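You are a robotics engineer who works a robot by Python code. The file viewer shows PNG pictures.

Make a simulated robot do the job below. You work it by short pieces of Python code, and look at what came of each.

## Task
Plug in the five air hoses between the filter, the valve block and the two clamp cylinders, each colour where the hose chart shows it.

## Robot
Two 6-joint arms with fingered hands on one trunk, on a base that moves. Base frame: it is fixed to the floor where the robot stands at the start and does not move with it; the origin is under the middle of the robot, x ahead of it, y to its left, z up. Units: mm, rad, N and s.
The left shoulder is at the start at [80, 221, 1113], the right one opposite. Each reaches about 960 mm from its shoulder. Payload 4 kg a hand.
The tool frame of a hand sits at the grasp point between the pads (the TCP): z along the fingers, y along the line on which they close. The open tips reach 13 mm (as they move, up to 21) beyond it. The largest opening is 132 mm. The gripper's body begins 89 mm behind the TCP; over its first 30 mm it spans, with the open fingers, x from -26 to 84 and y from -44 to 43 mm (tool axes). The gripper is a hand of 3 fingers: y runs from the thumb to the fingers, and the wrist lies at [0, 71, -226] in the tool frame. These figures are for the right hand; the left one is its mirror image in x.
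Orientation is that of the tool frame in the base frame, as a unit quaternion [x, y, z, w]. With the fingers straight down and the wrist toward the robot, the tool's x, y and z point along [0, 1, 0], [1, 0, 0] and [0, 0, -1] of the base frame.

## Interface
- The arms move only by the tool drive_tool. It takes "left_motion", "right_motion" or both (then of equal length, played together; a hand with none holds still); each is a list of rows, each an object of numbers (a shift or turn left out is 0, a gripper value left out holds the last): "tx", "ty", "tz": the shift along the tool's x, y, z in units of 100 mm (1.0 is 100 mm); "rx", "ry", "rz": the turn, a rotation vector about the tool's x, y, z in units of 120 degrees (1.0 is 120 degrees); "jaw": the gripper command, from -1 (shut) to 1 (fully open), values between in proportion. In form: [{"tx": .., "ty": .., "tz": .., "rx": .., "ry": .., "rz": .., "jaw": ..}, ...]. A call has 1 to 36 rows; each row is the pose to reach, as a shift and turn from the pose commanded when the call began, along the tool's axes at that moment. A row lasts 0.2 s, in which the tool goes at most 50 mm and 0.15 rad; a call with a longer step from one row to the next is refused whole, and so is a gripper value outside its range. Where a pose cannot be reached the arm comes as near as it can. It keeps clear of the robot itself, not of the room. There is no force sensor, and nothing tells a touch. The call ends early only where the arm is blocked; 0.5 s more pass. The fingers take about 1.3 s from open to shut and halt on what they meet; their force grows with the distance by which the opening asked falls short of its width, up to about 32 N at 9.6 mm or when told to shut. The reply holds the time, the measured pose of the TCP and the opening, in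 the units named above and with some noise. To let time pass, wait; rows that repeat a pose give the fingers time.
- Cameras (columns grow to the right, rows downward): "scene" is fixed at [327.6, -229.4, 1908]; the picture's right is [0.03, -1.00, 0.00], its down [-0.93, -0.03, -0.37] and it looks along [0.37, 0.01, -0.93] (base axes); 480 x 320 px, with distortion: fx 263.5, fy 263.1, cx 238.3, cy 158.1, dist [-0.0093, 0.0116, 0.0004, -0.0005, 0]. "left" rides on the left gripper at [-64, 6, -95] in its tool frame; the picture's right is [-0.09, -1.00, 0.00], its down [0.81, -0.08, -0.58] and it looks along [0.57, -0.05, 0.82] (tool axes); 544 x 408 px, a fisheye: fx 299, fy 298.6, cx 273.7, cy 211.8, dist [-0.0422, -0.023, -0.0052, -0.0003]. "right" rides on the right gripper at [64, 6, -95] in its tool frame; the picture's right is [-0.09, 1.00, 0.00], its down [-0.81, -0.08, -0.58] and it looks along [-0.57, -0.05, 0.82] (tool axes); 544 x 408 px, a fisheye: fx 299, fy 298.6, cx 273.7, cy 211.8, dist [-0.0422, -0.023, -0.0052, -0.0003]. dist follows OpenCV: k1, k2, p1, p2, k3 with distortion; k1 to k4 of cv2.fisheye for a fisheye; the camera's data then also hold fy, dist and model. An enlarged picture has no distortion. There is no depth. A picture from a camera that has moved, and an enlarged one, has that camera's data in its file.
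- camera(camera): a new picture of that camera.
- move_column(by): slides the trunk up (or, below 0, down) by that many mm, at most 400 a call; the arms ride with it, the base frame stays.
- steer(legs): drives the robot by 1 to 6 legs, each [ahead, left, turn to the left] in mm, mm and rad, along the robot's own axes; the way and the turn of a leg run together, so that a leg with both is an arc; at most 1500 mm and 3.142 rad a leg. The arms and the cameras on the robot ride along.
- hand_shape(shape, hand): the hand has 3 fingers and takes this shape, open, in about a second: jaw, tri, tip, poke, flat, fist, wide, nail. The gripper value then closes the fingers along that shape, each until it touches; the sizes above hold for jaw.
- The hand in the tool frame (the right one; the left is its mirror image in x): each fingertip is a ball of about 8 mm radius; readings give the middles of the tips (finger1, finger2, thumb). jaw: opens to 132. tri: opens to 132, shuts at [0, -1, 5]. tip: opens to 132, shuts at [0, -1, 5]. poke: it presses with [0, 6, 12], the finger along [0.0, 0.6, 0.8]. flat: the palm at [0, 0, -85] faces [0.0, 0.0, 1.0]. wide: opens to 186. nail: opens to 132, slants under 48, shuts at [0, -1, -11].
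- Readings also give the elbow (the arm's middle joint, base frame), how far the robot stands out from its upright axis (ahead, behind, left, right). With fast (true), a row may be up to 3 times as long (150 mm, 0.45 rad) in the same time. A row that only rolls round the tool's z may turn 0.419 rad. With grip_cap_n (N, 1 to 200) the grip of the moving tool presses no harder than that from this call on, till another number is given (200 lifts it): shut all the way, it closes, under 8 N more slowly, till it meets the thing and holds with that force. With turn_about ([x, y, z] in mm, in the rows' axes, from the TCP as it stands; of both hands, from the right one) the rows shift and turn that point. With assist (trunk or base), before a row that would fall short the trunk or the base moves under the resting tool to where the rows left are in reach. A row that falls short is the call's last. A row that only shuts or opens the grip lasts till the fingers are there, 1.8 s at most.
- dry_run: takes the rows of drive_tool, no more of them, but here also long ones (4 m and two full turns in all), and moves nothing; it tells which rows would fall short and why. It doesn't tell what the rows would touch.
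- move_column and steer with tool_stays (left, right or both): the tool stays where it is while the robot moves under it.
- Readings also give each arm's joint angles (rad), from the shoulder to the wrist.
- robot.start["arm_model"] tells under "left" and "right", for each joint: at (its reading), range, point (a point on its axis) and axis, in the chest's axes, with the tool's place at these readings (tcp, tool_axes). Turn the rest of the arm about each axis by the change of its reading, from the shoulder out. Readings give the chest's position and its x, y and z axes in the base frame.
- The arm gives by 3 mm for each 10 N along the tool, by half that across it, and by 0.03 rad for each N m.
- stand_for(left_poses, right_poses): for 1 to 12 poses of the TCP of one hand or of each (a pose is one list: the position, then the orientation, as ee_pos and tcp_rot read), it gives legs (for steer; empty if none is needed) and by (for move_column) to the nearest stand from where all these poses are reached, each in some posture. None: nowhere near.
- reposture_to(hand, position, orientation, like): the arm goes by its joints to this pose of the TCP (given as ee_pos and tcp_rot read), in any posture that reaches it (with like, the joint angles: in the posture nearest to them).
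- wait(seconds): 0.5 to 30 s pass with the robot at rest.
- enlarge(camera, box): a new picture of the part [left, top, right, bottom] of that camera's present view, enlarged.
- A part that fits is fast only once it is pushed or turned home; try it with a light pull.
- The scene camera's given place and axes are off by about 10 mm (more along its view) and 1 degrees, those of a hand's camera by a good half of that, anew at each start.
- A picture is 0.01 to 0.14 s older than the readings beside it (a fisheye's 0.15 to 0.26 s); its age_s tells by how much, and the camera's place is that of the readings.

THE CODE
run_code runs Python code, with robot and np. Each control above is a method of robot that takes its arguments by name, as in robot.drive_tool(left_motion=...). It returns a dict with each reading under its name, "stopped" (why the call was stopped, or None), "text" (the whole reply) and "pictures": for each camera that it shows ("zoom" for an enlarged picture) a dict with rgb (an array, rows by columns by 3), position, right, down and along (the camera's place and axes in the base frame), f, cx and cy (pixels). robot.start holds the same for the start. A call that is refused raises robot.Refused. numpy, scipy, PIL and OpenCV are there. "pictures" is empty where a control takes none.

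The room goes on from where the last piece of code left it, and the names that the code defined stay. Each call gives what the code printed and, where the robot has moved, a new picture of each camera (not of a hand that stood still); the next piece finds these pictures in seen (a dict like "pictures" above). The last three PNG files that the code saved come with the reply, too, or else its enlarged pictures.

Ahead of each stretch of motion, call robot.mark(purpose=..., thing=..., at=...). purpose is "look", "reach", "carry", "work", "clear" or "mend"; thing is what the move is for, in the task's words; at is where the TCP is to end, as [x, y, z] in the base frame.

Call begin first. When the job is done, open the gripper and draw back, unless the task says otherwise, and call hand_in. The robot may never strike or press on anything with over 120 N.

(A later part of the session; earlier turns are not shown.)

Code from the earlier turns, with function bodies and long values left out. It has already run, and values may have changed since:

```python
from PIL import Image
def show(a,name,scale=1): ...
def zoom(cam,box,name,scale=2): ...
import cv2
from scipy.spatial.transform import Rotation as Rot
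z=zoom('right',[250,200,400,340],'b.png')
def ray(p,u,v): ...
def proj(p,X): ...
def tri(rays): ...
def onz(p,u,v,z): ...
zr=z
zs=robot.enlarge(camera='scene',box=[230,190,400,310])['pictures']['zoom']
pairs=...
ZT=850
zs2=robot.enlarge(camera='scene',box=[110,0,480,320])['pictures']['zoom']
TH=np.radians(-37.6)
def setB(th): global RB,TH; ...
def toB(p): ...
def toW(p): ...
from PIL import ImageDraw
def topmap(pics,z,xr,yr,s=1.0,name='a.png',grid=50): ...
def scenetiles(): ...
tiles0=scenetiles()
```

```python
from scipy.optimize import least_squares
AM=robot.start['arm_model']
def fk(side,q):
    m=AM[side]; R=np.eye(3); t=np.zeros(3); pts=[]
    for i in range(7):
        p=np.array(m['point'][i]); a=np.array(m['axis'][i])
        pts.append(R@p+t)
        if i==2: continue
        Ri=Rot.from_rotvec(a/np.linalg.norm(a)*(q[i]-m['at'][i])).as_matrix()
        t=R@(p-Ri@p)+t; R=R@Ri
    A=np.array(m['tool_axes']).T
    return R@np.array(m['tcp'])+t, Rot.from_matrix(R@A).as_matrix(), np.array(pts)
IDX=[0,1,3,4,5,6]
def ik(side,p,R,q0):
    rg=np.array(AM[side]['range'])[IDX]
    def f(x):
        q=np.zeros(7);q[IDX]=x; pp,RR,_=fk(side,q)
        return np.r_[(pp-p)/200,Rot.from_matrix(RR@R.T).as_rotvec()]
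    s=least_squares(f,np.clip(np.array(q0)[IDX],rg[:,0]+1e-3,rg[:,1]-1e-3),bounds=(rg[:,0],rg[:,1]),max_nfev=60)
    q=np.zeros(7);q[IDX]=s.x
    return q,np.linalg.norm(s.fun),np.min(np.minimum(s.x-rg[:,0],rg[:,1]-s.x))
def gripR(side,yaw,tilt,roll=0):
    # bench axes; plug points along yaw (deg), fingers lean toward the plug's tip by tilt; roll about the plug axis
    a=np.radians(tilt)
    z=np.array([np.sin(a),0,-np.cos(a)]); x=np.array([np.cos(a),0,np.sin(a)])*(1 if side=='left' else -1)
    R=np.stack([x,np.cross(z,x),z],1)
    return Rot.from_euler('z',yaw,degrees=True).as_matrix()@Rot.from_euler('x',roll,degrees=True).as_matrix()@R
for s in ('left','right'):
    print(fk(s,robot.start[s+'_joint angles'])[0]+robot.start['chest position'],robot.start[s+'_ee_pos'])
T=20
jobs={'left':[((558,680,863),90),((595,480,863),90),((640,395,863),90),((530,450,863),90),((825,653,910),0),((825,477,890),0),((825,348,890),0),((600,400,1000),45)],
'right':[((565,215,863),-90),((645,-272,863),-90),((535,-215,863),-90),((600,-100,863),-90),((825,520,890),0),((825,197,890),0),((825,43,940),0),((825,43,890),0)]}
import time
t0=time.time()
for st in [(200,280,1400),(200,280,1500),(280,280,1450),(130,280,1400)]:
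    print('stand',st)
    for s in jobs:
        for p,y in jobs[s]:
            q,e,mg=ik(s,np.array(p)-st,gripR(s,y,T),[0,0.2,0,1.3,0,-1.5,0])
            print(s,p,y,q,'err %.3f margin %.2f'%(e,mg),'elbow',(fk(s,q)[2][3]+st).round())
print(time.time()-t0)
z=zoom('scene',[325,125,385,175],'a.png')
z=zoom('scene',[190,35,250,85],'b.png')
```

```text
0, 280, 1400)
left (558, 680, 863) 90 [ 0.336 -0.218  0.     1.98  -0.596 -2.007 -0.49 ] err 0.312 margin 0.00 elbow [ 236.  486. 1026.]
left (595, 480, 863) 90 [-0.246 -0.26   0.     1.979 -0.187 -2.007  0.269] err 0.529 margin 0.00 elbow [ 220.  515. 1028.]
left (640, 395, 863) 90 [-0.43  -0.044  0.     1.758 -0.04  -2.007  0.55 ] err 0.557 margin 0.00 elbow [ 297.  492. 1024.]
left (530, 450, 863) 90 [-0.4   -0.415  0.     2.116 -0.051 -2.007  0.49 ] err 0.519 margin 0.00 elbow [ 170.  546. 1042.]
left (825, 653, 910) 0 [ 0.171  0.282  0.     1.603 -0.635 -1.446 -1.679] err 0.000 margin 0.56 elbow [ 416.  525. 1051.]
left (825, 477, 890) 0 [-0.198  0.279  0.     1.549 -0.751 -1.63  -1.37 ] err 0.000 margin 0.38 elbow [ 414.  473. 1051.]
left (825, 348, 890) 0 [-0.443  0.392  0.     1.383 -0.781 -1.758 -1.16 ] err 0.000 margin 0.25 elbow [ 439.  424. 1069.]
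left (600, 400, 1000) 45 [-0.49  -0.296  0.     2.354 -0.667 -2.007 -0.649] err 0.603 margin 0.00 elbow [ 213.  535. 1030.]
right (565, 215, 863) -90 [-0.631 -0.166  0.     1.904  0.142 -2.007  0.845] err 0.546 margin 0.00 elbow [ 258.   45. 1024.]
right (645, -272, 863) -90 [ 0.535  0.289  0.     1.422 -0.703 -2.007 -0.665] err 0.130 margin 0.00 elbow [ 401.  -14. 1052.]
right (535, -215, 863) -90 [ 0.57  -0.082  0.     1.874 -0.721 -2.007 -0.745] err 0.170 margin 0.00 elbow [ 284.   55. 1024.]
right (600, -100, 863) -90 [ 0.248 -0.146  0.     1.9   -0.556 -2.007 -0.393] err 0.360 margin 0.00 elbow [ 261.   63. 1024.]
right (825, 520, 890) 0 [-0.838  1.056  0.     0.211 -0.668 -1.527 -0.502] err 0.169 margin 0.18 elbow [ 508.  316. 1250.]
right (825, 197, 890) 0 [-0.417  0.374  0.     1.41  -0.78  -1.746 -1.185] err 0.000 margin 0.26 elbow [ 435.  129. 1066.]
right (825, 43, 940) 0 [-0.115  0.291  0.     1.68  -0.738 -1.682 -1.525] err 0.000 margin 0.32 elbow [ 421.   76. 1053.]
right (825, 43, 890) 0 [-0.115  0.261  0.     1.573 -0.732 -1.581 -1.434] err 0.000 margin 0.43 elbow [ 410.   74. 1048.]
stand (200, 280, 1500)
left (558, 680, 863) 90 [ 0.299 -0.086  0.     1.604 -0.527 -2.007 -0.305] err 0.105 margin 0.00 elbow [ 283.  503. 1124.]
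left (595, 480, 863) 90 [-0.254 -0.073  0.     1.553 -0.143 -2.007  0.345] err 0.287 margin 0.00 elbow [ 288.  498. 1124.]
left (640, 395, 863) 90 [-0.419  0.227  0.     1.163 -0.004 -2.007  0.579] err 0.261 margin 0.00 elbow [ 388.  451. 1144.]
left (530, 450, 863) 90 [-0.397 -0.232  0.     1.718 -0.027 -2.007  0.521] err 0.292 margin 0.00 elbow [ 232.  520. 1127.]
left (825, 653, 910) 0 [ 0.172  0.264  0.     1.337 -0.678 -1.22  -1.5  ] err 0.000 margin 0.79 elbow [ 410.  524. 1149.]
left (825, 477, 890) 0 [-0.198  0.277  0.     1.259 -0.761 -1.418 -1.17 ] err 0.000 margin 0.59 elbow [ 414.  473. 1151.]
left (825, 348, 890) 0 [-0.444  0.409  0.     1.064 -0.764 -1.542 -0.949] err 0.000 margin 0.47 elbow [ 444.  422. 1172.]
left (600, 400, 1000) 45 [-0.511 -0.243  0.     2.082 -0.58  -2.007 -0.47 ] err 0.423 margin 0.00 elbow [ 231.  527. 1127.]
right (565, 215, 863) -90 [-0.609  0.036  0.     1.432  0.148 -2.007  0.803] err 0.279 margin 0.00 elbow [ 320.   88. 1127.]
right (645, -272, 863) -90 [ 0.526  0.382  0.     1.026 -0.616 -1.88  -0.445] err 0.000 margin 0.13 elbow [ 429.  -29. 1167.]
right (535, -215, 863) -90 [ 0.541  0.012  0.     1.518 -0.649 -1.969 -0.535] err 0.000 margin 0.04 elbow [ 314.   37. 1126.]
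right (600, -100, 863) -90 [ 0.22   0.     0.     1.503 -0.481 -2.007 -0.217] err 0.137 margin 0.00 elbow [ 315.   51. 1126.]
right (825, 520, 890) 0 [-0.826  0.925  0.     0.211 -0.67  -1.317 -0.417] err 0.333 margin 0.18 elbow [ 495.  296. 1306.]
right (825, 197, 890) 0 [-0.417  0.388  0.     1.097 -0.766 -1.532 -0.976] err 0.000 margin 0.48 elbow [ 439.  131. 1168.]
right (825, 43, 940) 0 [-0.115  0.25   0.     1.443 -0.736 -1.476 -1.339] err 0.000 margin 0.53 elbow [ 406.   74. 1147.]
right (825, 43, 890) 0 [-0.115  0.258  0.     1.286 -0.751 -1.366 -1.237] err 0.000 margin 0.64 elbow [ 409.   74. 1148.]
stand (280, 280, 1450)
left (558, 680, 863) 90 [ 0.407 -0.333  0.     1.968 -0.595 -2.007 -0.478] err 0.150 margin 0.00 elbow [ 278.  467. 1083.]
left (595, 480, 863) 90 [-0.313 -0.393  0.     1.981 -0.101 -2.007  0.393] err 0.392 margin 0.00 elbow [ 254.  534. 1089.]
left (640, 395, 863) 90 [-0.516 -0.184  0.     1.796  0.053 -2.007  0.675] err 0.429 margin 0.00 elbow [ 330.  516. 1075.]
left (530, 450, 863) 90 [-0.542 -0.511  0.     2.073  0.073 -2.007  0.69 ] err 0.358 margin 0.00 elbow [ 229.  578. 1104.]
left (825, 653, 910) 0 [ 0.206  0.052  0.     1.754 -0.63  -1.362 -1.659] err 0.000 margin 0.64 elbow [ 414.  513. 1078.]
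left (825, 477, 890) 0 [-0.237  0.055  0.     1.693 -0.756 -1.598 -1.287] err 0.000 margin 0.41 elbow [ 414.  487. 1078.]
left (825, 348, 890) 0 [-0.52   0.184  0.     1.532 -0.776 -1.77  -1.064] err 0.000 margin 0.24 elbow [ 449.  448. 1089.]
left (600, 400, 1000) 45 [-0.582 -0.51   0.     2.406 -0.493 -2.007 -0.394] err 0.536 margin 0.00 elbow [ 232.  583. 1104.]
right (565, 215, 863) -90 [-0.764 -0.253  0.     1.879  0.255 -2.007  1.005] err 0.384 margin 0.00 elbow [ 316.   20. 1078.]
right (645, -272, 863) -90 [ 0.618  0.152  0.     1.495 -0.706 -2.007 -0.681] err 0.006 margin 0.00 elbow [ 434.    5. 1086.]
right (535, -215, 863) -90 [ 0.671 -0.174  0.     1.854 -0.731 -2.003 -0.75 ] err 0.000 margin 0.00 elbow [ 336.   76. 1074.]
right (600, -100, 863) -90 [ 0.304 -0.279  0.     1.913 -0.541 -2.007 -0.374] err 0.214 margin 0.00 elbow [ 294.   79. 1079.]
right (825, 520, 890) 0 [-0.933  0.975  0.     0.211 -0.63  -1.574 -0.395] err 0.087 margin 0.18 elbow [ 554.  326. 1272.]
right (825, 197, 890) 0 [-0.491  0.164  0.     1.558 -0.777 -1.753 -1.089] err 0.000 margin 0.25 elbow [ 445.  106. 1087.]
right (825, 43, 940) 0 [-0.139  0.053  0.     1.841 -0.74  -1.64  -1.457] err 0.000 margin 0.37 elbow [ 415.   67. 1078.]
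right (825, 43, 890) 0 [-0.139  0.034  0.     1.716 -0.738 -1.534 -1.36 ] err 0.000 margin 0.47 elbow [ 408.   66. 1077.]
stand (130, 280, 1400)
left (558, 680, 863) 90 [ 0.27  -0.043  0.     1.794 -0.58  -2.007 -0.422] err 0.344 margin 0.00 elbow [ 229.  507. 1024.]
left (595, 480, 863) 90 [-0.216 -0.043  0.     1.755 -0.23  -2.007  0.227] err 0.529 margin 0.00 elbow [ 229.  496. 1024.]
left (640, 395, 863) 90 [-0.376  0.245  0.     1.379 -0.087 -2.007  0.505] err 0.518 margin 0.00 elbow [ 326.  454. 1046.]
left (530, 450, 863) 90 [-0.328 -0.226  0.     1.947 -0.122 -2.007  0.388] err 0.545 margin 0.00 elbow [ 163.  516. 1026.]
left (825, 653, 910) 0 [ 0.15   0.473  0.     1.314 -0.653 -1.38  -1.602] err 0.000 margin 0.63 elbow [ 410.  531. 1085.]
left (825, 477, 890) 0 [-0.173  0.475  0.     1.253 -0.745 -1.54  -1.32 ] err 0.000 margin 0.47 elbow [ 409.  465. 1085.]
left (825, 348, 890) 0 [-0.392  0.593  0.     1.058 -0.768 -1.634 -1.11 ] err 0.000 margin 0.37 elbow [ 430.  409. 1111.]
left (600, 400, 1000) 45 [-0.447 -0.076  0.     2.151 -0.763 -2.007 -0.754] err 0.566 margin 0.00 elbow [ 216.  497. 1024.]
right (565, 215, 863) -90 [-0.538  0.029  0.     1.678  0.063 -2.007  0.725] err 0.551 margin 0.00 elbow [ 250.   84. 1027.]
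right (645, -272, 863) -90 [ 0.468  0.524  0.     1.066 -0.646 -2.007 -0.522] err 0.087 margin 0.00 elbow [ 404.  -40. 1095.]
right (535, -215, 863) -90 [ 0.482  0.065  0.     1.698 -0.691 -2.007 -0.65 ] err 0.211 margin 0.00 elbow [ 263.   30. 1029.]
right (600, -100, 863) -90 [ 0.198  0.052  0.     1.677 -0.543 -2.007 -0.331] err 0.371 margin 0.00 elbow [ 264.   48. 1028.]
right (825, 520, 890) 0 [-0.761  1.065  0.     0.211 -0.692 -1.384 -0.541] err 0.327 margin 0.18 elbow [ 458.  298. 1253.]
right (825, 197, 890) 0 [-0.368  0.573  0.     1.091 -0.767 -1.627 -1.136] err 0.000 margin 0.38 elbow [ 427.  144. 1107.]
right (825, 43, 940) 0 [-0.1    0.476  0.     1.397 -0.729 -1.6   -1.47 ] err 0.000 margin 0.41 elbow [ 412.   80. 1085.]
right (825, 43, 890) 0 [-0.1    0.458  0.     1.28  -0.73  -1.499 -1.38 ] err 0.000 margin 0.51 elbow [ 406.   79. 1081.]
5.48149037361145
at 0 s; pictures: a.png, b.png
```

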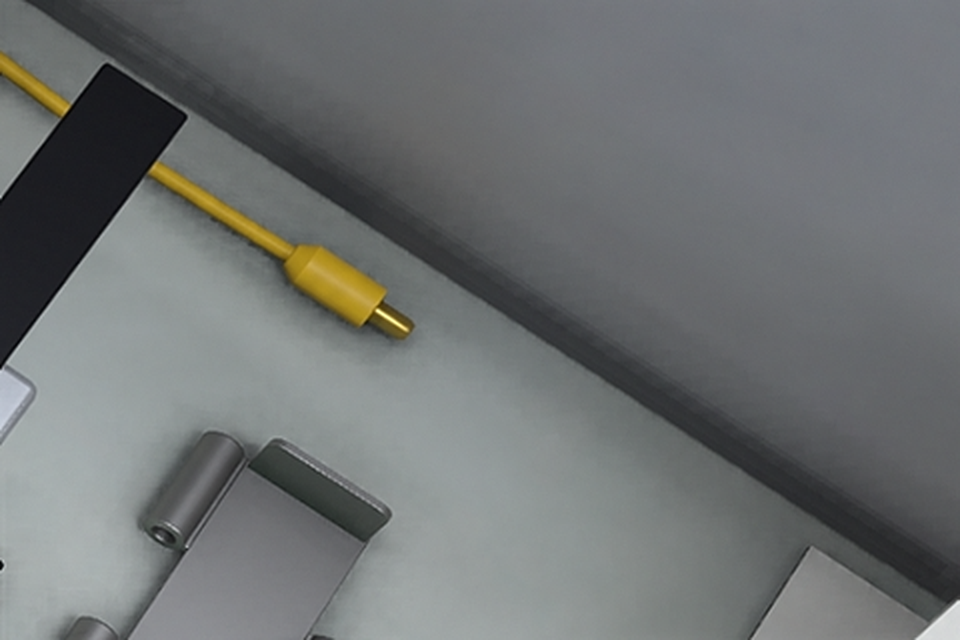

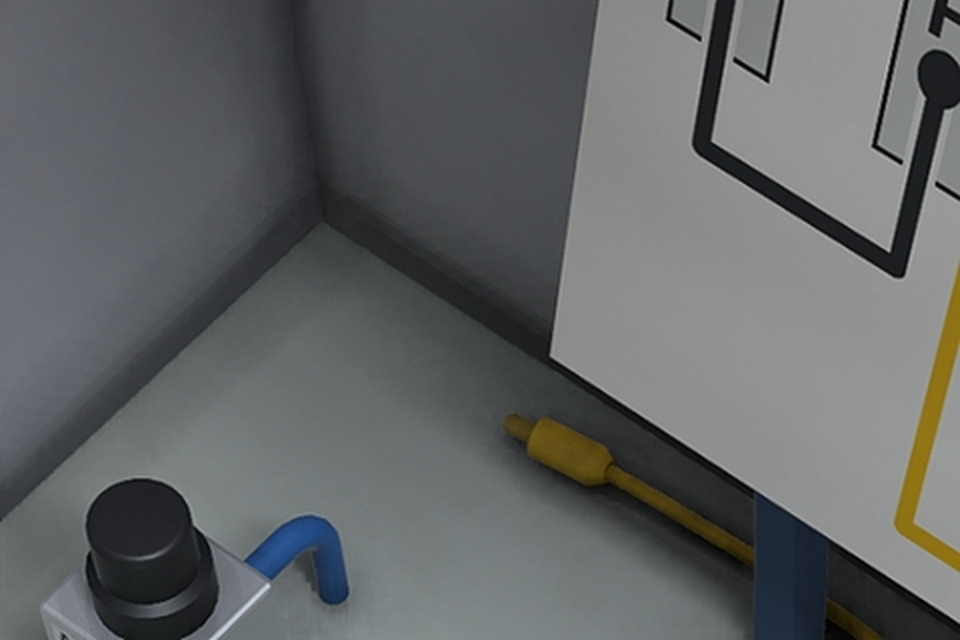

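```python
for s in ('left','right'):
    print(fk(s,robot.start[s+'_joint angles'])[0]+robot.start['chest position'],robot.start[s+'_ee_pos'])
jobs={'left':[((558,680,863),90),((595,480,863),90),((640,395,863),90),((530,450,863),90),((825,653,910),0),((825,477,890),0),((825,348,890),0),((620,400,930),45)],
'right':[((565,215,863),-90),((645,-172,863),-90),((535,-115,863),-90),((600,-100,863),-90),((825,520,890),0),((825,197,890),0),((825,43,940),0),((825,43,890),0)]}
for st in [(200,330,1580),(280,330,1580),(330,330,1580),(280,330,1540)]:
    out=[]
    for s in jobs:
        for p,y in jobs[s]:
            q,e,mg=ik(s,np.array(p)-st,gripR(s,y,T),[0,0.2,0,1.3,0,-1.5,0])
            out.append('%.2f'%(mg if e<1e-3 else -e))
        out.append('|')
    print(st,' '.join(out))
jobs2={'right':[((558,680,863),90),((595,480,863),90),((640,395,863),90),((530,450,863),90),((825,653,910),0),((825,477,890),0),((825,348,890),0),((620,400,930),45)],
'left':[((565,215,863),-90),((645,-172,863),-90),((535,-115,863),-90),((600,-100,863),-90),((825,520,890),0),((825,197,890),0),((825,43,940),0),((825,43,890),0),((1053,-45,863),-90)]}
for st in [(200,280,1400),(280,280,1400),(280,280,1300),(330,280,1450)]:
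    out=[]
    for s in jobs2:
        for p,y in jobs2[s]:
            q,e,mg=ik(s,np.array(p)-st,gripR(s,y,T),[0,0.2,0,1.3,0,-1.0,-2.2])
            out.append('%.2f'%(mg if e<1e-3 else -e))
        out.append('|')
    print(st,' '.join(out))
for st in [(280,-100,1400),(280,-200,1400),(330,0,1400),(330,-100,1450),(330,-200,1450),(330,-100,1300)]:
    q,e,mg=ik('left',np.array((1053,-45,863))-st,gripR('left',-90,T,-10),[0,0.2,0,1.3,0,-1.0,-2.2]); print(st,q,e,mg)
print(gripR('left',-90,T,-10))
```

```text
[728.208 222.385 587.045] [727.9, 221.6, 582.9]
[ 270.258 -200.344 1166.395] [273.4, -202.0, 1165.6]
(200, 330, 1580) 0.05 -0.01 0.15 -0.05 0.91 0.74 -0.02 -0.12 | -0.03 0.32 0.17 0.16 -0.39 0.73 0.78 0.91 |
(280, 330, 1580) 0.07 -0.06 0.01 -0.04 0.86 0.62 0.50 -0.19 | -0.05 0.25 0.23 0.16 -0.23 0.60 0.73 0.84 |
(330, 330, 1580) 0.11 -0.05 -0.01 0.00 0.86 0.57 0.42 -0.21 | -0.02 0.26 0.30 0.19 -0.14 0.55 0.72 0.83 |
(280, 330, 1540) -0.04 -0.18 -0.15 -0.15 0.77 0.53 0.40 -0.28 | -0.17 0.14 0.13 0.05 -0.14 0.51 0.64 0.75 |
(200, 280, 1400) 0.67 0.85 0.75 0.70 -0.48 -0.07 0.21 0.27 | 0.54 -0.08 0.63 0.75 0.43 0.21 -0.10 -0.16 -0.80 |
(280, 280, 1400) 0.53 0.75 0.62 0.61 -0.33 0.13 0.05 0.14 | 0.42 0.48 0.49 0.61 0.37 0.05 0.08 -0.00 -0.53 |
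(280, 280, 1300) 0.53 0.50 0.40 0.39 -0.23 -0.12 -0.14 -0.05 | 0.18 0.65 0.49 0.61 0.16 -0.14 -0.15 -0.05 -0.37 |
(330, 280, 1450) 0.44 0.62 0.68 0.46 -0.32 0.14 0.07 0.16 | 0.52 -0.01 0.40 0.53 0.46 0.07 0.07 0.29 -0.48 |
(280, -100, 1400) [-0.14   1.004  0.     0.241  0.278 -0.64  -3.002] 0.07269487354966699 1.1100480090675546e-08
(280, -200, 1400) [-0.014  0.901  0.     0.463  0.225 -0.793 -3.002] 0.1252668624780156 4.440892098500626e-16
(330, 0, 1400) [-0.299  0.896  0.     0.448  0.15  -0.752 -2.767] 4.208800474980596e-11 0.23531052956224308
(330, -100, 1450) [-0.147  0.843  0.     0.399  0.283 -0.679 -3.002] 0.013449118648918979 4.440892098500626e-16
(330, -200, 1450) [-0.014  0.715  0.     0.662  0.226 -0.826 -3.002] 0.11130815160823201 4.440892098500626e-16
(330, -100, 1300) [-0.144  0.727  0.     1.062  0.201 -1.216 -2.858] 2.110352250177231e-08 0.14402563463328333
[[ 0.059 -0.985 -0.163]
 [-0.94  -0.    -0.342]
 [ 0.337  0.174 -0.925]]
at 0 s; pictures: none, as the robot has not moved
```

```python
J=[((558,680,863),90),((595,480,863),90),((640,395,863),90),((530,450,863),90),((595,480,930),90),((700,420,930),45),((825,653,910),0),((825,477,890),0),((825,348,890),0),((580,430,863),-90),((645,-160,863),-90),((535,-115,863),-90),((825,197,890),0),((825,43,940),0),((825,43,890),0)]
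for T in (20,28):
  for st in [(280,0,1570),(280,80,1570),(280,160,1570),(220,80,1570),(330,80,1570),(280,40,1520)]:
    out=[]
    for p,y in J:
        q,e,mg=ik('left',np.array(p)-st,gripR('left',y,T),[0,0.2,0,1.3,0,-1.3,-1.3+np.radians(y)*0.8])
        out.append('%5.2f'%(mg if e<1e-3 else -e))
    print(T,st,' '.join(out))
```

```text
20 (280, 0, 1570)  0.54  0.20  0.07  0.22  0.04  0.38  0.70  1.14  0.93 -0.75  0.92  0.69  0.67  0.37  0.49
20 (280, 80, 1570)  0.40  0.09 -0.01  0.09 -0.08  0.22  1.02  1.01  0.79 -0.57  0.81  0.60  0.56  0.33  0.48
20 (280, 160, 1570)  0.29 -0.01 -0.07 -0.02 -0.18  0.07  1.11  0.87  0.66 -0.39  0.48  0.55  0.48  0.38 -0.05
20 (220, 80, 1570)  0.38  0.08  0.02  0.05 -0.10  0.23  0.71  1.01  0.83 -0.54  0.81  0.75  0.65  0.46 -0.03
20 (330, 80, 1570)  0.45  0.12 -0.01  0.15 -0.04  0.23  1.10  1.02  0.77 -0.60  0.71  0.46  0.50  0.24  0.37
20 (280, 40, 1520)  0.34  0.02 -0.11  0.03 -0.13  0.20  1.06  0.95  0.74 -0.67  0.86  0.64  0.50  0.23  0.34
28 (280, 0, 1570)  0.58  0.23  0.08  0.23  0.07  0.46  0.77  1.19  1.06 -0.83  0.96  0.73  0.76  0.43  0.54
28 (280, 80, 1570)  0.45  0.10 -0.02  0.08 -0.06  0.28  1.07  1.15  0.90 -0.66  0.84  0.63  0.63  0.37  0.51
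28 (280, 160, 1570)  0.32 -0.02 -0.08 -0.04 -0.18  0.11  1.25  1.00  0.75 -0.48  0.62  0.56  0.54  0.39 -0.03
28 (220, 80, 1570)  0.41  0.09  0.02  0.05 -0.09  0.28  0.80  1.08  0.93 -0.62  0.86  0.79  0.71  0.49  0.29
28 (330, 80, 1570)  0.51  0.13 -0.02  0.14 -0.03  0.29  1.11  1.05  0.89 -0.70  0.73  0.48  0.57  0.29  0.41
28 (280, 40, 1520)  0.39  0.04 -0.11  0.04 -0.10  0.27  1.06  1.09  0.87 -0.76  0.90  0.67  0.59  0.29  0.39
at 0 s; pictures: none, as the robot has not moved
```

```python
from scipy.spatial.transform import Slerp
from scipy.ndimage import gaussian_filter1d
ST=dict(robot.start)
LOG=[]
def upd(r):
    for k,v in r.items():
        if k not in('pictures',): ST[k]=v
    return r
def pose(side,r=None):
    r=r or ST
    return toB(r[side+'_ee_pos']), RB.T@Rot.from_quat(r[side+'_tcp_rot']).as_matrix()
def plan(p0,R0,wps,v=40,w=0.13,smooth=15,acc=0.4,n=None):
    # wps: list of (p,R[,v]) in bench axes -> poses for rows, corners rounded, eased at both ends
    P=[np.array(p0,float)]+[np.array(x[0],float) for x in wps]; Rs=[R0]+[x[1] for x in wps]
    Vs=[x[2] if len(x)>2 else v for x in wps]
    ps=[P[0]];qs=[Rot.from_matrix(R0).as_quat()];vs=[Vs[0]]
    for i in range(len(wps)):
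        ang=np.linalg.norm(Rot.from_matrix(Rs[i].T@Rs[i+1]).as_rotvec()); L=max(np.linalg.norm(P[i+1]-P[i]),ang*200)
        m=max(2,int(L*2)); t=np.arange(1,m+1)/m
        sl=Slerp([0,1],Rot.from_matrix([Rs[i],Rs[i+1]]))(t).as_quat()
        for k in range(m):
            ps.append(P[i]+(P[i+1]-P[i])*t[k]); q=sl[k]; qs.append(q if q@qs[-1]>0 else -q); vs.append(Vs[i])
    A=np.c_[np.array(ps),np.array(qs)]; vs=np.array(vs,float)
    if smooth and len(wps)>1:
        pad=min(len(A)-1,int(smooth*8))
        E=np.r_[2*A[0]-A[pad:0:-1],A,2*A[-1]-A[-2:-pad-2:-1]]
        A=gaussian_filter1d(E,smooth*2,axis=0,mode='nearest')[pad:-pad]; A[0,:3]=ps[0];A[-1,:3]=ps[-1];A[0,3:]=qs[0];A[-1,3:]=qs[-1]
        vs=np.minimum(vs,gaussian_filter1d(vs,smooth*2,mode='nearest'))
    Rr=Rot.from_quat(A[:,3:]); dp=np.linalg.norm(np.diff(A[:,:3],axis=0),axis=1); da=(Rr[:-1].inv()*Rr[1:]).magnitude()
    dt=np.maximum(dp/vs[1:],da/w)+1e-9; s=np.r_[0,np.cumsum(dt)]; S=s[-1]
    sp=np.minimum(1,np.sqrt(2*acc*np.maximum(np.minimum(s,S-s),0.02))); sp=(sp[1:]+sp[:-1])/2
    tt=np.r_[0,np.cumsum(dt/sp)]
    N=n or max(1,int(np.ceil(tt[-1])))
    tq=np.arange(1,N+1)/N*tt[-1]
    out=np.stack([np.interp(tq,tt,A[:,j]) for j in range(7)],1)
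    return [(o[:3],Rot.from_quat(o[3:]).as_matrix()) for o in out]
def torows(p0,R0,poses,jaw=None):
    rows=[]
    for i,(p,R) in enumerate(poses):
        t=R0.T@(p-p0)/100; r=Rot.from_matrix(R0.T@R).as_rotvec()/np.radians(120)
        d=dict(tx=t[0],ty=t[1],tz=t[2],rx=r[0],ry=r[1],rz=r[2])
        if jaw is not None:
            j=jaw[i] if hasattr(jaw,'__len__') else jaw
            if j is not None: d['jaw']=j
        rows.append({k:float(x) for k,x in d.items()})
    return rows
def chestB():
    return toB(ST['chest position']), RB.T@np.array(ST['chest axes']).T
def checkpath(side,poses,verbose=False):
    c,Rc=chestB(); q=ST[side+'_joint angles']; worst=9; 
    for i,(p,R) in enumerate(poses):
        q,e,mg=ik(side,Rc.T@(p-c),Rc.T@R,q); m=mg if e<1e-3 else -e; worst=min(worst,m)
        if verbose: print(i,p.round(),q,'%.2f'%m)
    return worst,q
def status(side='left'):
    p,R=pose(side); print('t',ST['time'],side,'B',p.round(1),'gap',ST[side+'_finger_gap'],'q',np.array(ST[side+'_joint angles']),'stopped',ST.get('stopped'))
def go(side,wps,jaw=None,dry=False,kw={},**k):
    p0,R0=pose(side); poses=plan(p0,R0,wps,**k); rows=torows(p0,R0,poses,jaw(len(poses)) if callable(jaw) else jaw)
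    if dry:
        print(len(rows),'rows; model margin',checkpath(side,poses)); print(robot.dry_run(**{side+'_motion':rows})['text'][:600]); return poses
    r=upd(robot.drive_tool(**{side+'_motion':rows},**kw)); status(side)
    p,R=pose(side); print(' rows',len(rows),'err',(p-poses[-1][0]).round(1),'rot',Rot.from_matrix(R@poses[-1][1].T).as_rotvec().round(3))
    return r
T=22
STAND=np.array([280,-30,1575.])
# left pre-grasp pose as it will be at the stand, expressed now
def fromstand(p,R,dz):
    c,Rc=chestB(); h=ST['robot x, y, heading']; Rh=RB.T@Rot.from_euler('z',h[2]).as_matrix()
    o=toB([h[0],h[1],0]); rel=np.array(p,float)-[STAND[0],STAND[1],dz]
    return o+Rh@rel, Rh@R
pL,RL=fromstand((625,340,1010),gripR('left',90,T,-20),463)
print(pL,toW(pL),RB@RL)
print(gripR('left',90,T,-20))
ps=go('left',[(pL,RL)],dry=True)
for pt,R in [((690,10,1000),gripR('right',72,35)),((690,10,1000),gripR('right',68,38))]:
    q,e,mg=ik('right',np.array(pt)-STAND,R,[0,0.2,0,1.3,0,-1.0,-2.2]);print(q,e,mg,fk('right',q)[2]+STAND)
```

```text
[ 45.79  503.078 547.   ] [343.23  370.645 547.   ] [[-0.129  0.94   0.317]
 [ 0.927  0.001  0.375]
 [ 0.352  0.342 -0.871]]
[[-0.128  0.94   0.317]
 [ 0.927 -0.     0.375]
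 [ 0.352  0.342 -0.871]]
13 rows; model margin (np.float64(-0.08170705289670234), array([ 0.245, -0.315,  0.   ,  2.062, -0.416, -2.007, -0.178]))
left hand would fall short: row 5, 6, 7, 8, 9, 10, 11, 12, 13 (row 5: joint 5 at its end (1 is at the shoulder); short by 30.0 mm and 0.035 rad; another posture of the arm reaches the last pose; with assist the robot looks for a place from which the rows are in reach)
left fingertips at the last pose, as now bent (base frame): [[415.0, 361.0, 563.0], [412.0, 383.0, 572.0], [273.0, 371.0, 517.0]]
[-0.617 -0.281  0.     1.902 -0.361 -0.793 -1.84 ] 1.0862056032703581e-15 0.6632984295532982 [[ 355.9   -250.9   1679.   ]
 [ 356.298 -250.874 1575.4  ]
 [ 331.22  -268.894 1467.207]
 [ 302.506 -289.928 1204.423]
 [ 393.349 -225.558 1172.375]
 [ 582.792  -91.233 1184.79 ]
 [ 635.114  -75.874 1140.861]]
[-0.636 -0.304  0.     1.9   -0.447 -0.765 -1.684] 4.84040185487218e-14 0.6656630972173714 [[ 355.9   -250.9   1679.   ]
 [ 356.298 -250.873 1575.4  ]
 [ 329.595 -270.833 1467.939]
 [ 296.487 -295.974 1206.034]
 [ 385.407 -230.38  1171.196]
 [ 572.436  -92.312 1177.765]
 [ 626.546  -78.546 1135.506]]
at 0 s; pictures: scene
```

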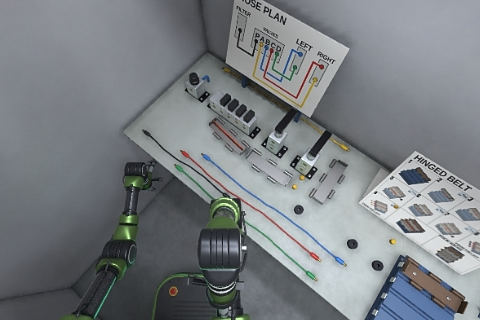

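```python
for roll in (-30,-36):
  for z in (980,1000):
    pL,RL=fromstand((620,340,z),gripR('left',90,T,roll),463)
    p0,R0=pose('left'); ps=plan(p0,R0,[(pL,RL)]); print(roll,z,checkpath('left',ps))
```

```text
-30 980 (np.float64(0.035788354249897125), array([ 0.288, -0.423,  0.   ,  2.042, -0.343, -1.729, -0.1  ]))
-30 1000 (np.float64(0.010265350625716874), array([ 0.288, -0.425,  0.   ,  2.102, -0.347, -1.783, -0.12 ]))
-36 980 (np.float64(0.07259916336677463), array([ 0.32 , -0.48 ,  0.   ,  2.061, -0.31 , -1.588, -0.085]))
-36 1000 (np.float64(0.052345328595134966), array([ 0.32 , -0.484,  0.   ,  2.122, -0.31 , -1.642, -0.102]))
at 0 s; pictures: none, as the robot has not moved
```

```python
pL,RL=fromstand((620,340,990),gripR('left',90,T,-36),463)
robot.mark(purpose='reach',thing='blue air hose',at=toW(pL).tolist())
r=go('left',[(pL,RL)],v=45)
if r['stopped'] is None:
    robot.mark(purpose='reach',thing='blue air hose',at=(toW(pL)+[0,0,380]).tolist())
    r=upd(robot.move_column(by=380)); print(r['text'])
```

```text
t 2.9 left B [ 64.8 505.8 527.7] gap 131.9 q [ 0.281 -0.431  0.     2.073 -0.291 -1.662 -0.082] stopped None
 rows 12 err [22.9  5.7  0.7] rot [-0.02  -0.008 -0.015]
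time: 8.2
left_ee_pos: [360.5, 361.6, 908.4]
left_tcp_rot: [0.623, 0.701, 0.335, 0.093]
left_finger_gap: 131.9
left_shape: jaw
left_fingertips: [[-11.9, 74.2, 5.7], [12.5, 73.7, 4.7], [-0.4, -75.1, 3.8]]
left_joint angles: [0.281, -0.429, 0.0, 2.07, -0.293, -1.66, -0.084]
left_elbow: [-37.0, 185.4, 1137.5]
right_ee_pos: [274.4, -201.7, 1543.7]
right_tcp_rot: [0.707, 0.707, -0.001, -0.001]
right_finger_gap: 132.0
right_shape: jaw
right_fingertips: [[12.2, 74.2, 4.4], [-11.9, 73.8, 4.7], [-0.4, -75.3, 3.8]]
right_joint angles: [-0.073, 1.342, 0.0, 2.239, -0.052, 2.005, 0.035]
right_elbow: [454.0, -192.5, 1441.2]
trunk travel left (down, up): [-745.0, 95.0]
robot x, y, heading: [-1.4, 0.3, 0.001]
stands out: [526.0, 290.0, 385.0, 297.0]
chest position: [2.7, 0.3, 1492.4]
chest axes: [[1.0, 0.0, -0.0018], [0.0, 1.0, -0.0001], [0.0018, 0.0001, 1.0]]
at 8 s; pictures: scene, right, left
```

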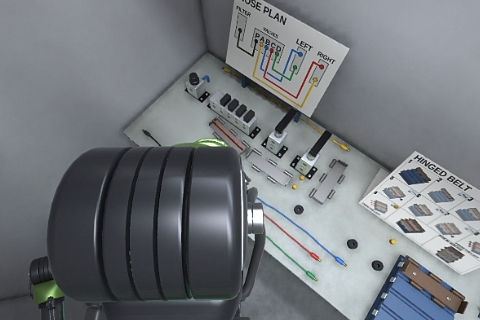

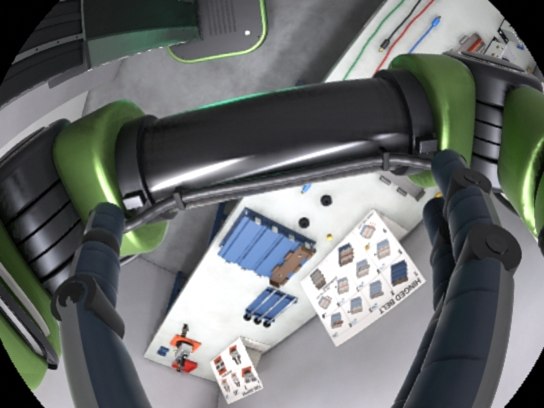

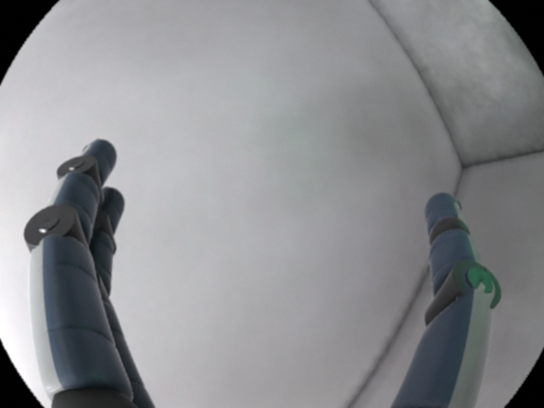

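```python
def extra(r):
    ls=[l for l in r['text'].split('\n') if not l.startswith(('left_','right_','time','trunk travel','robot x','stands out','chest '))]
    if ls: print(' | '.join(ls))
def go(side,wps,jaw=None,dry=False,kw={},**k):
    p0,R0=pose(side); poses=plan(p0,R0,wps,**k); rows=torows(p0,R0,poses,jaw(len(poses)) if callable(jaw) else jaw)
    if dry:
        print(len(rows),'rows; model margin',checkpath(side,poses)); print(robot.dry_run(**{side+'_motion':rows})['text'][:600]); return poses
    r=upd(robot.drive_tool(**{side+'_motion':rows},**kw)); status(side); extra(r)
    p,R=pose(side); print(' rows',len(rows),'err',(p-poses[-1][0]).round(1),'rot',Rot.from_matrix(R@poses[-1][1].T).as_rotvec().round(3))
    return r
pR,RR=fromstand((700,10,1010),gripR('right',72,35),83)
q,e,mg=ik('right',np.array((700,10,1010))-STAND,gripR('right',72,35),[0,0.2,0,1.3,0,-1.0,-2.2])
print(pR,toW(pR),q)
robot.mark(purpose='clear',thing='right arm, out of the way of the hoses',at=toW(pR).tolist())
try:
    r=upd(robot.reposture_to(hand='right',position=toW(pR).tolist(),orientation=Rot.from_matrix(RB@RR).as_quat().tolist(),like=q.tolist())); print(r['text'])
except robot.Refused as e: print('refused',e)
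```

```text
[306.775 287.644 927.   ] [418.56  40.72 927.  ] [-0.596 -0.26   0.     1.914 -0.331 -0.817 -1.882]
time: 13.6
left_ee_pos: [360.6, 362.7, 908.7]
left_tcp_rot: [0.623, 0.701, 0.335, 0.093]
left_finger_gap: 131.9
left_shape: jaw
left_fingertips: [[-11.9, 74.2, 5.7], [12.5, 73.7, 4.7], [-0.4, -75.1, 3.8]]
left_joint angles: [0.281, -0.428, 0.0, 2.07, -0.293, -1.663, -0.084]
left_elbow: [-36.0, 186.8, 1135.3]
right_ee_pos: [418.6, 40.7, 926.3]
right_tcp_rot: [-0.561, 0.771, 0.178, 0.242]
right_finger_gap: 132.0
right_shape: jaw
right_fingertips: [[12.2, 74.2, 4.4], [-11.9, 73.8, 4.7], [-0.4, -75.3, 3.8]]
right_joint angles: [-0.604, -0.267, 0.0, 1.923, -0.335, -0.819, -1.876]
right_elbow: [28.9, -253.8, 1120.5]
trunk travel left (down, up): [-745.0, 95.0]
robot x, y, heading: [-1.4, 0.3, 0.001]
stands out: [505.0, 290.0, 385.0, 326.0]
chest position: [-0.2, 0.7, 1491.7]
chest axes: [[1.0, 0.0, -0.0007], [0.0, 1.0, -0.0002], [0.0007, 0.0002, 1.0]]
at 14 s; pictures: scene, right
```

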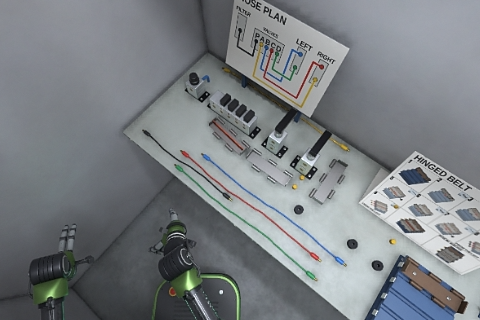

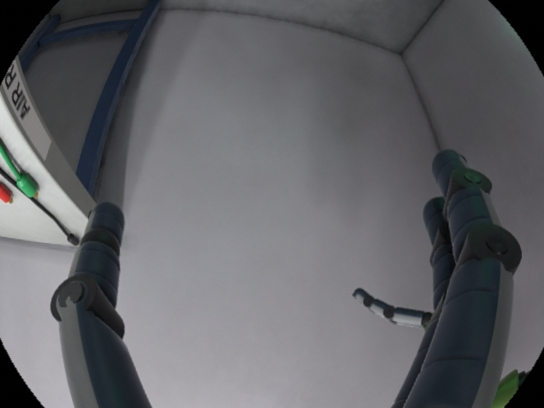

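```python
tiles0=scenetiles()
topmap(tiles0,ZT+8,(450,1130),(-450,820),1.1,'a.png')
robot.mark(purpose='reach',thing='blue air hose',at=toW((640,345,990)).tolist())
r=upd(robot.move_column(by=83)); extra(r)
h=ST['robot x, y, heading']; d=toW([STAND[0],STAND[1],0])[:2]-h[:2]; w=TH-h[2]
V=np.array([[np.sin(w),-(1-np.cos(w))],[1-np.cos(w),np.sin(w)]])/w
leg=np.linalg.solve(V,d); print(leg,w)
r=upd(robot.steer(legs=[[float(leg[0]),float(leg[1]),float(w)]])); print(r['text']); status('left'); status('right'); print(chestB())
```

```text
[ 261.557 -120.495] -0.6572437987498679
time: 21.8
left_ee_pos: [708.4, -112.2, 991.2]
left_tcp_rot: [0.812, 0.47, 0.288, 0.194]
left_finger_gap: 131.9
left_shape: jaw
left_fingertips: [[-11.9, 74.2, 5.7], [12.5, 73.7, 4.7], [-0.4, -75.1, 3.8]]
left_joint angles: [0.281, -0.429, 0.0, 2.07, -0.293, -1.663, -0.082]
left_elbow: [285.0, -17.9, 1218.2]
right_ee_pos: [565.6, -404.0, 1007.9]
right_tcp_rot: [-0.291, 0.908, 0.093, 0.286]
right_finger_gap: 132.0
right_shape: jaw
right_fingertips: [[12.2, 74.2, 4.4], [-11.9, 73.8, 4.7], [-0.4, -75.3, 3.8]]
right_joint angles: [-0.604, -0.267, 0.0, 1.923, -0.335, -0.819, -1.876]
right_elbow: [74.0, -411.5, 1204.3]
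trunk travel left (down, up): [-828.0, 12.0]
robot x, y, heading: [203.1, -188.3, -0.635]
stands out: [506.0, 290.0, 385.0, 326.0]
chest position: [205.8, -187.5, 1576.0]
chest axes: [[0.8033, -0.5955, -0.0008], [0.5955, 0.8033, -0.0002], [0.0007, -0.0003, 1.0]]
stopped in leg 1: the robot was blocked (the scanner: something stands in the base's way); the commanded pose is now the measured one
t 21.8 left B [629.7 343.3 991.2] gap 131.9 q [ 0.281 -0.429  0.     2.07  -0.293 -1.663 -0.082] stopped stopped in leg 1: the robot was blocked (the scanner: something stands in the base's way); the commanded pose is now the measured one
t 21.8 right B [ 694.6   25.  1007.9] gap 132.0 q [-0.604 -0.267  0.     1.923 -0.335 -0.819 -1.876] stopped stopped in leg 1: the robot was blocked (the scanner: something stands in the base's way); the commanded pose is now the measured one
(array([ 277.455,  -22.986, 1576.   ]), array([[ 1.   , -0.018,  0.001],
       [ 0.018,  1.   ,  0.   ],
       [-0.001, -0.   ,  1.   ]]))
at 22 s; pictures: scene, right, left, a.png
```

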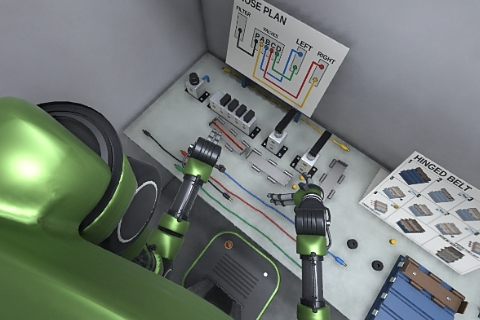

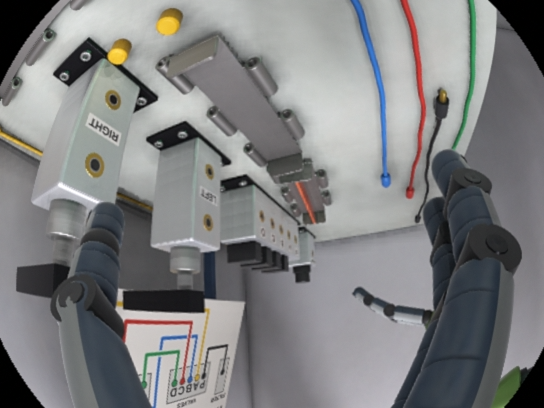

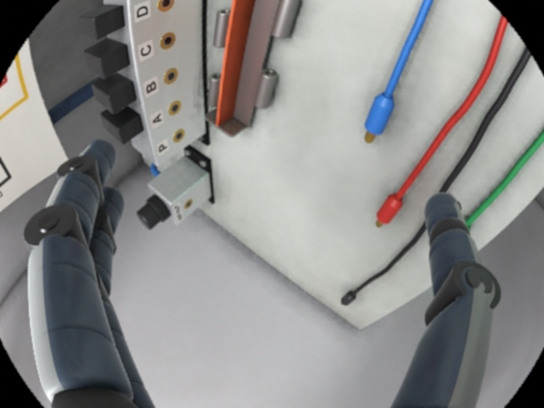

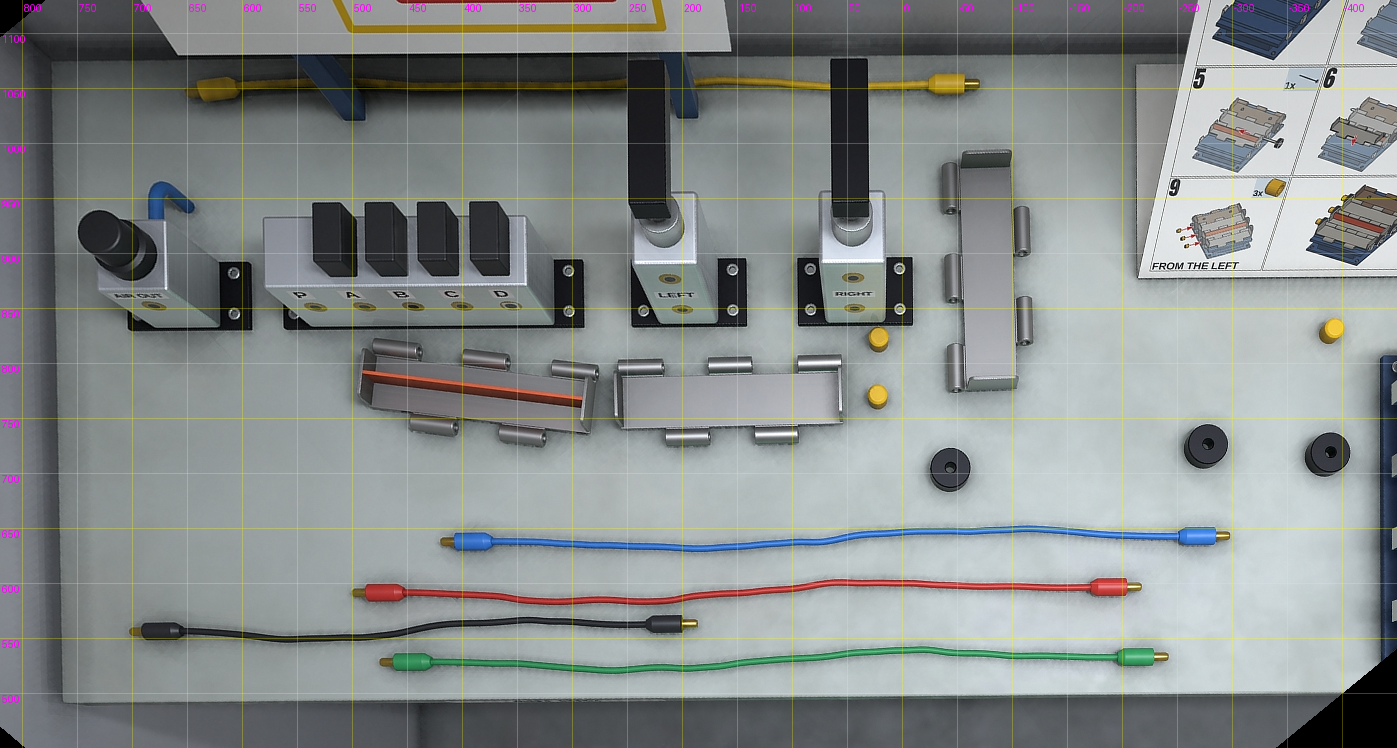

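```python
zl=zoom('left',[130,0,230,150],'a.png',1.6)
z2=zoom('left',[350,85,410,145],'b.png',1.6)
zr=zoom('right',[50,60,170,200],'c.png',1.6)
print({k:v for k,v in zl.items() if k!='rgb'},zl['rgb'].shape)
print({k:v for k,v in z2.items() if k!='rgb'},z2['rgb'].shape)
print({k:v for k,v in zr.items() if k!='rgb'},zr['rgb'].shape)
r=robot.camera(camera='left'); print(r.keys()); print(r['text'])
for i in range(4):
    r=robot.camera(camera='left'); p=r['pictures']['left']; print(p['position'],p['along'].round(5),r.get('left_ee_pos'),r.get('left_tcp_rot'))
```

```text
{'position': array([ 628.2, -165. , 1048.4]), 'right': array([-0.685,  0.4  , -0.609]), 'down': array([-0.103,  0.774,  0.625]), 'along': array([ 0.721,  0.49 , -0.489]), 'f': 646.8, 'cx': 551.0, 'cy': 681.0, 'age_s': 0.229} (544, 544, 3)
{'position': array([ 628.2, -165. , 1048.4]), 'right': array([-0.685,  0.4  , -0.609]), 'down': array([-0.103,  0.774,  0.625]), 'along': array([ 0.721,  0.49 , -0.489]), 'f': 1987.9, 'cx': -531.3, 'cy': 1005.3, 'age_s': 0.229} (544, 544, 3)
{'position': array([ 475.3, -461.3, 1050.9]), 'right': array([-0.517,  0.854,  0.056]), 'down': array([0.32 , 0.133, 0.938]), 'along': array([ 0.794,  0.503, -0.342]), 'f': 652.6, 'cx': 781.1, 'cy': 550.8, 'age_s': 0.245} (544, 544, 3)
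dict_keys(['stopped', 'text', 'taken', 'pictures'])
taken
[ 628.2 -165.  1048.4] [ 0.721  0.49  -0.489] None None
[ 628.2 -165.  1048.4] [ 0.721  0.49  -0.489] None None
[ 628.2 -165.  1048.4] [ 0.721  0.49  -0.489] None None
[ 628.2 -165.  1048.4] [ 0.721  0.49  -0.489] None None
at 22 s; pictures: a.png, b.png, c.png
```

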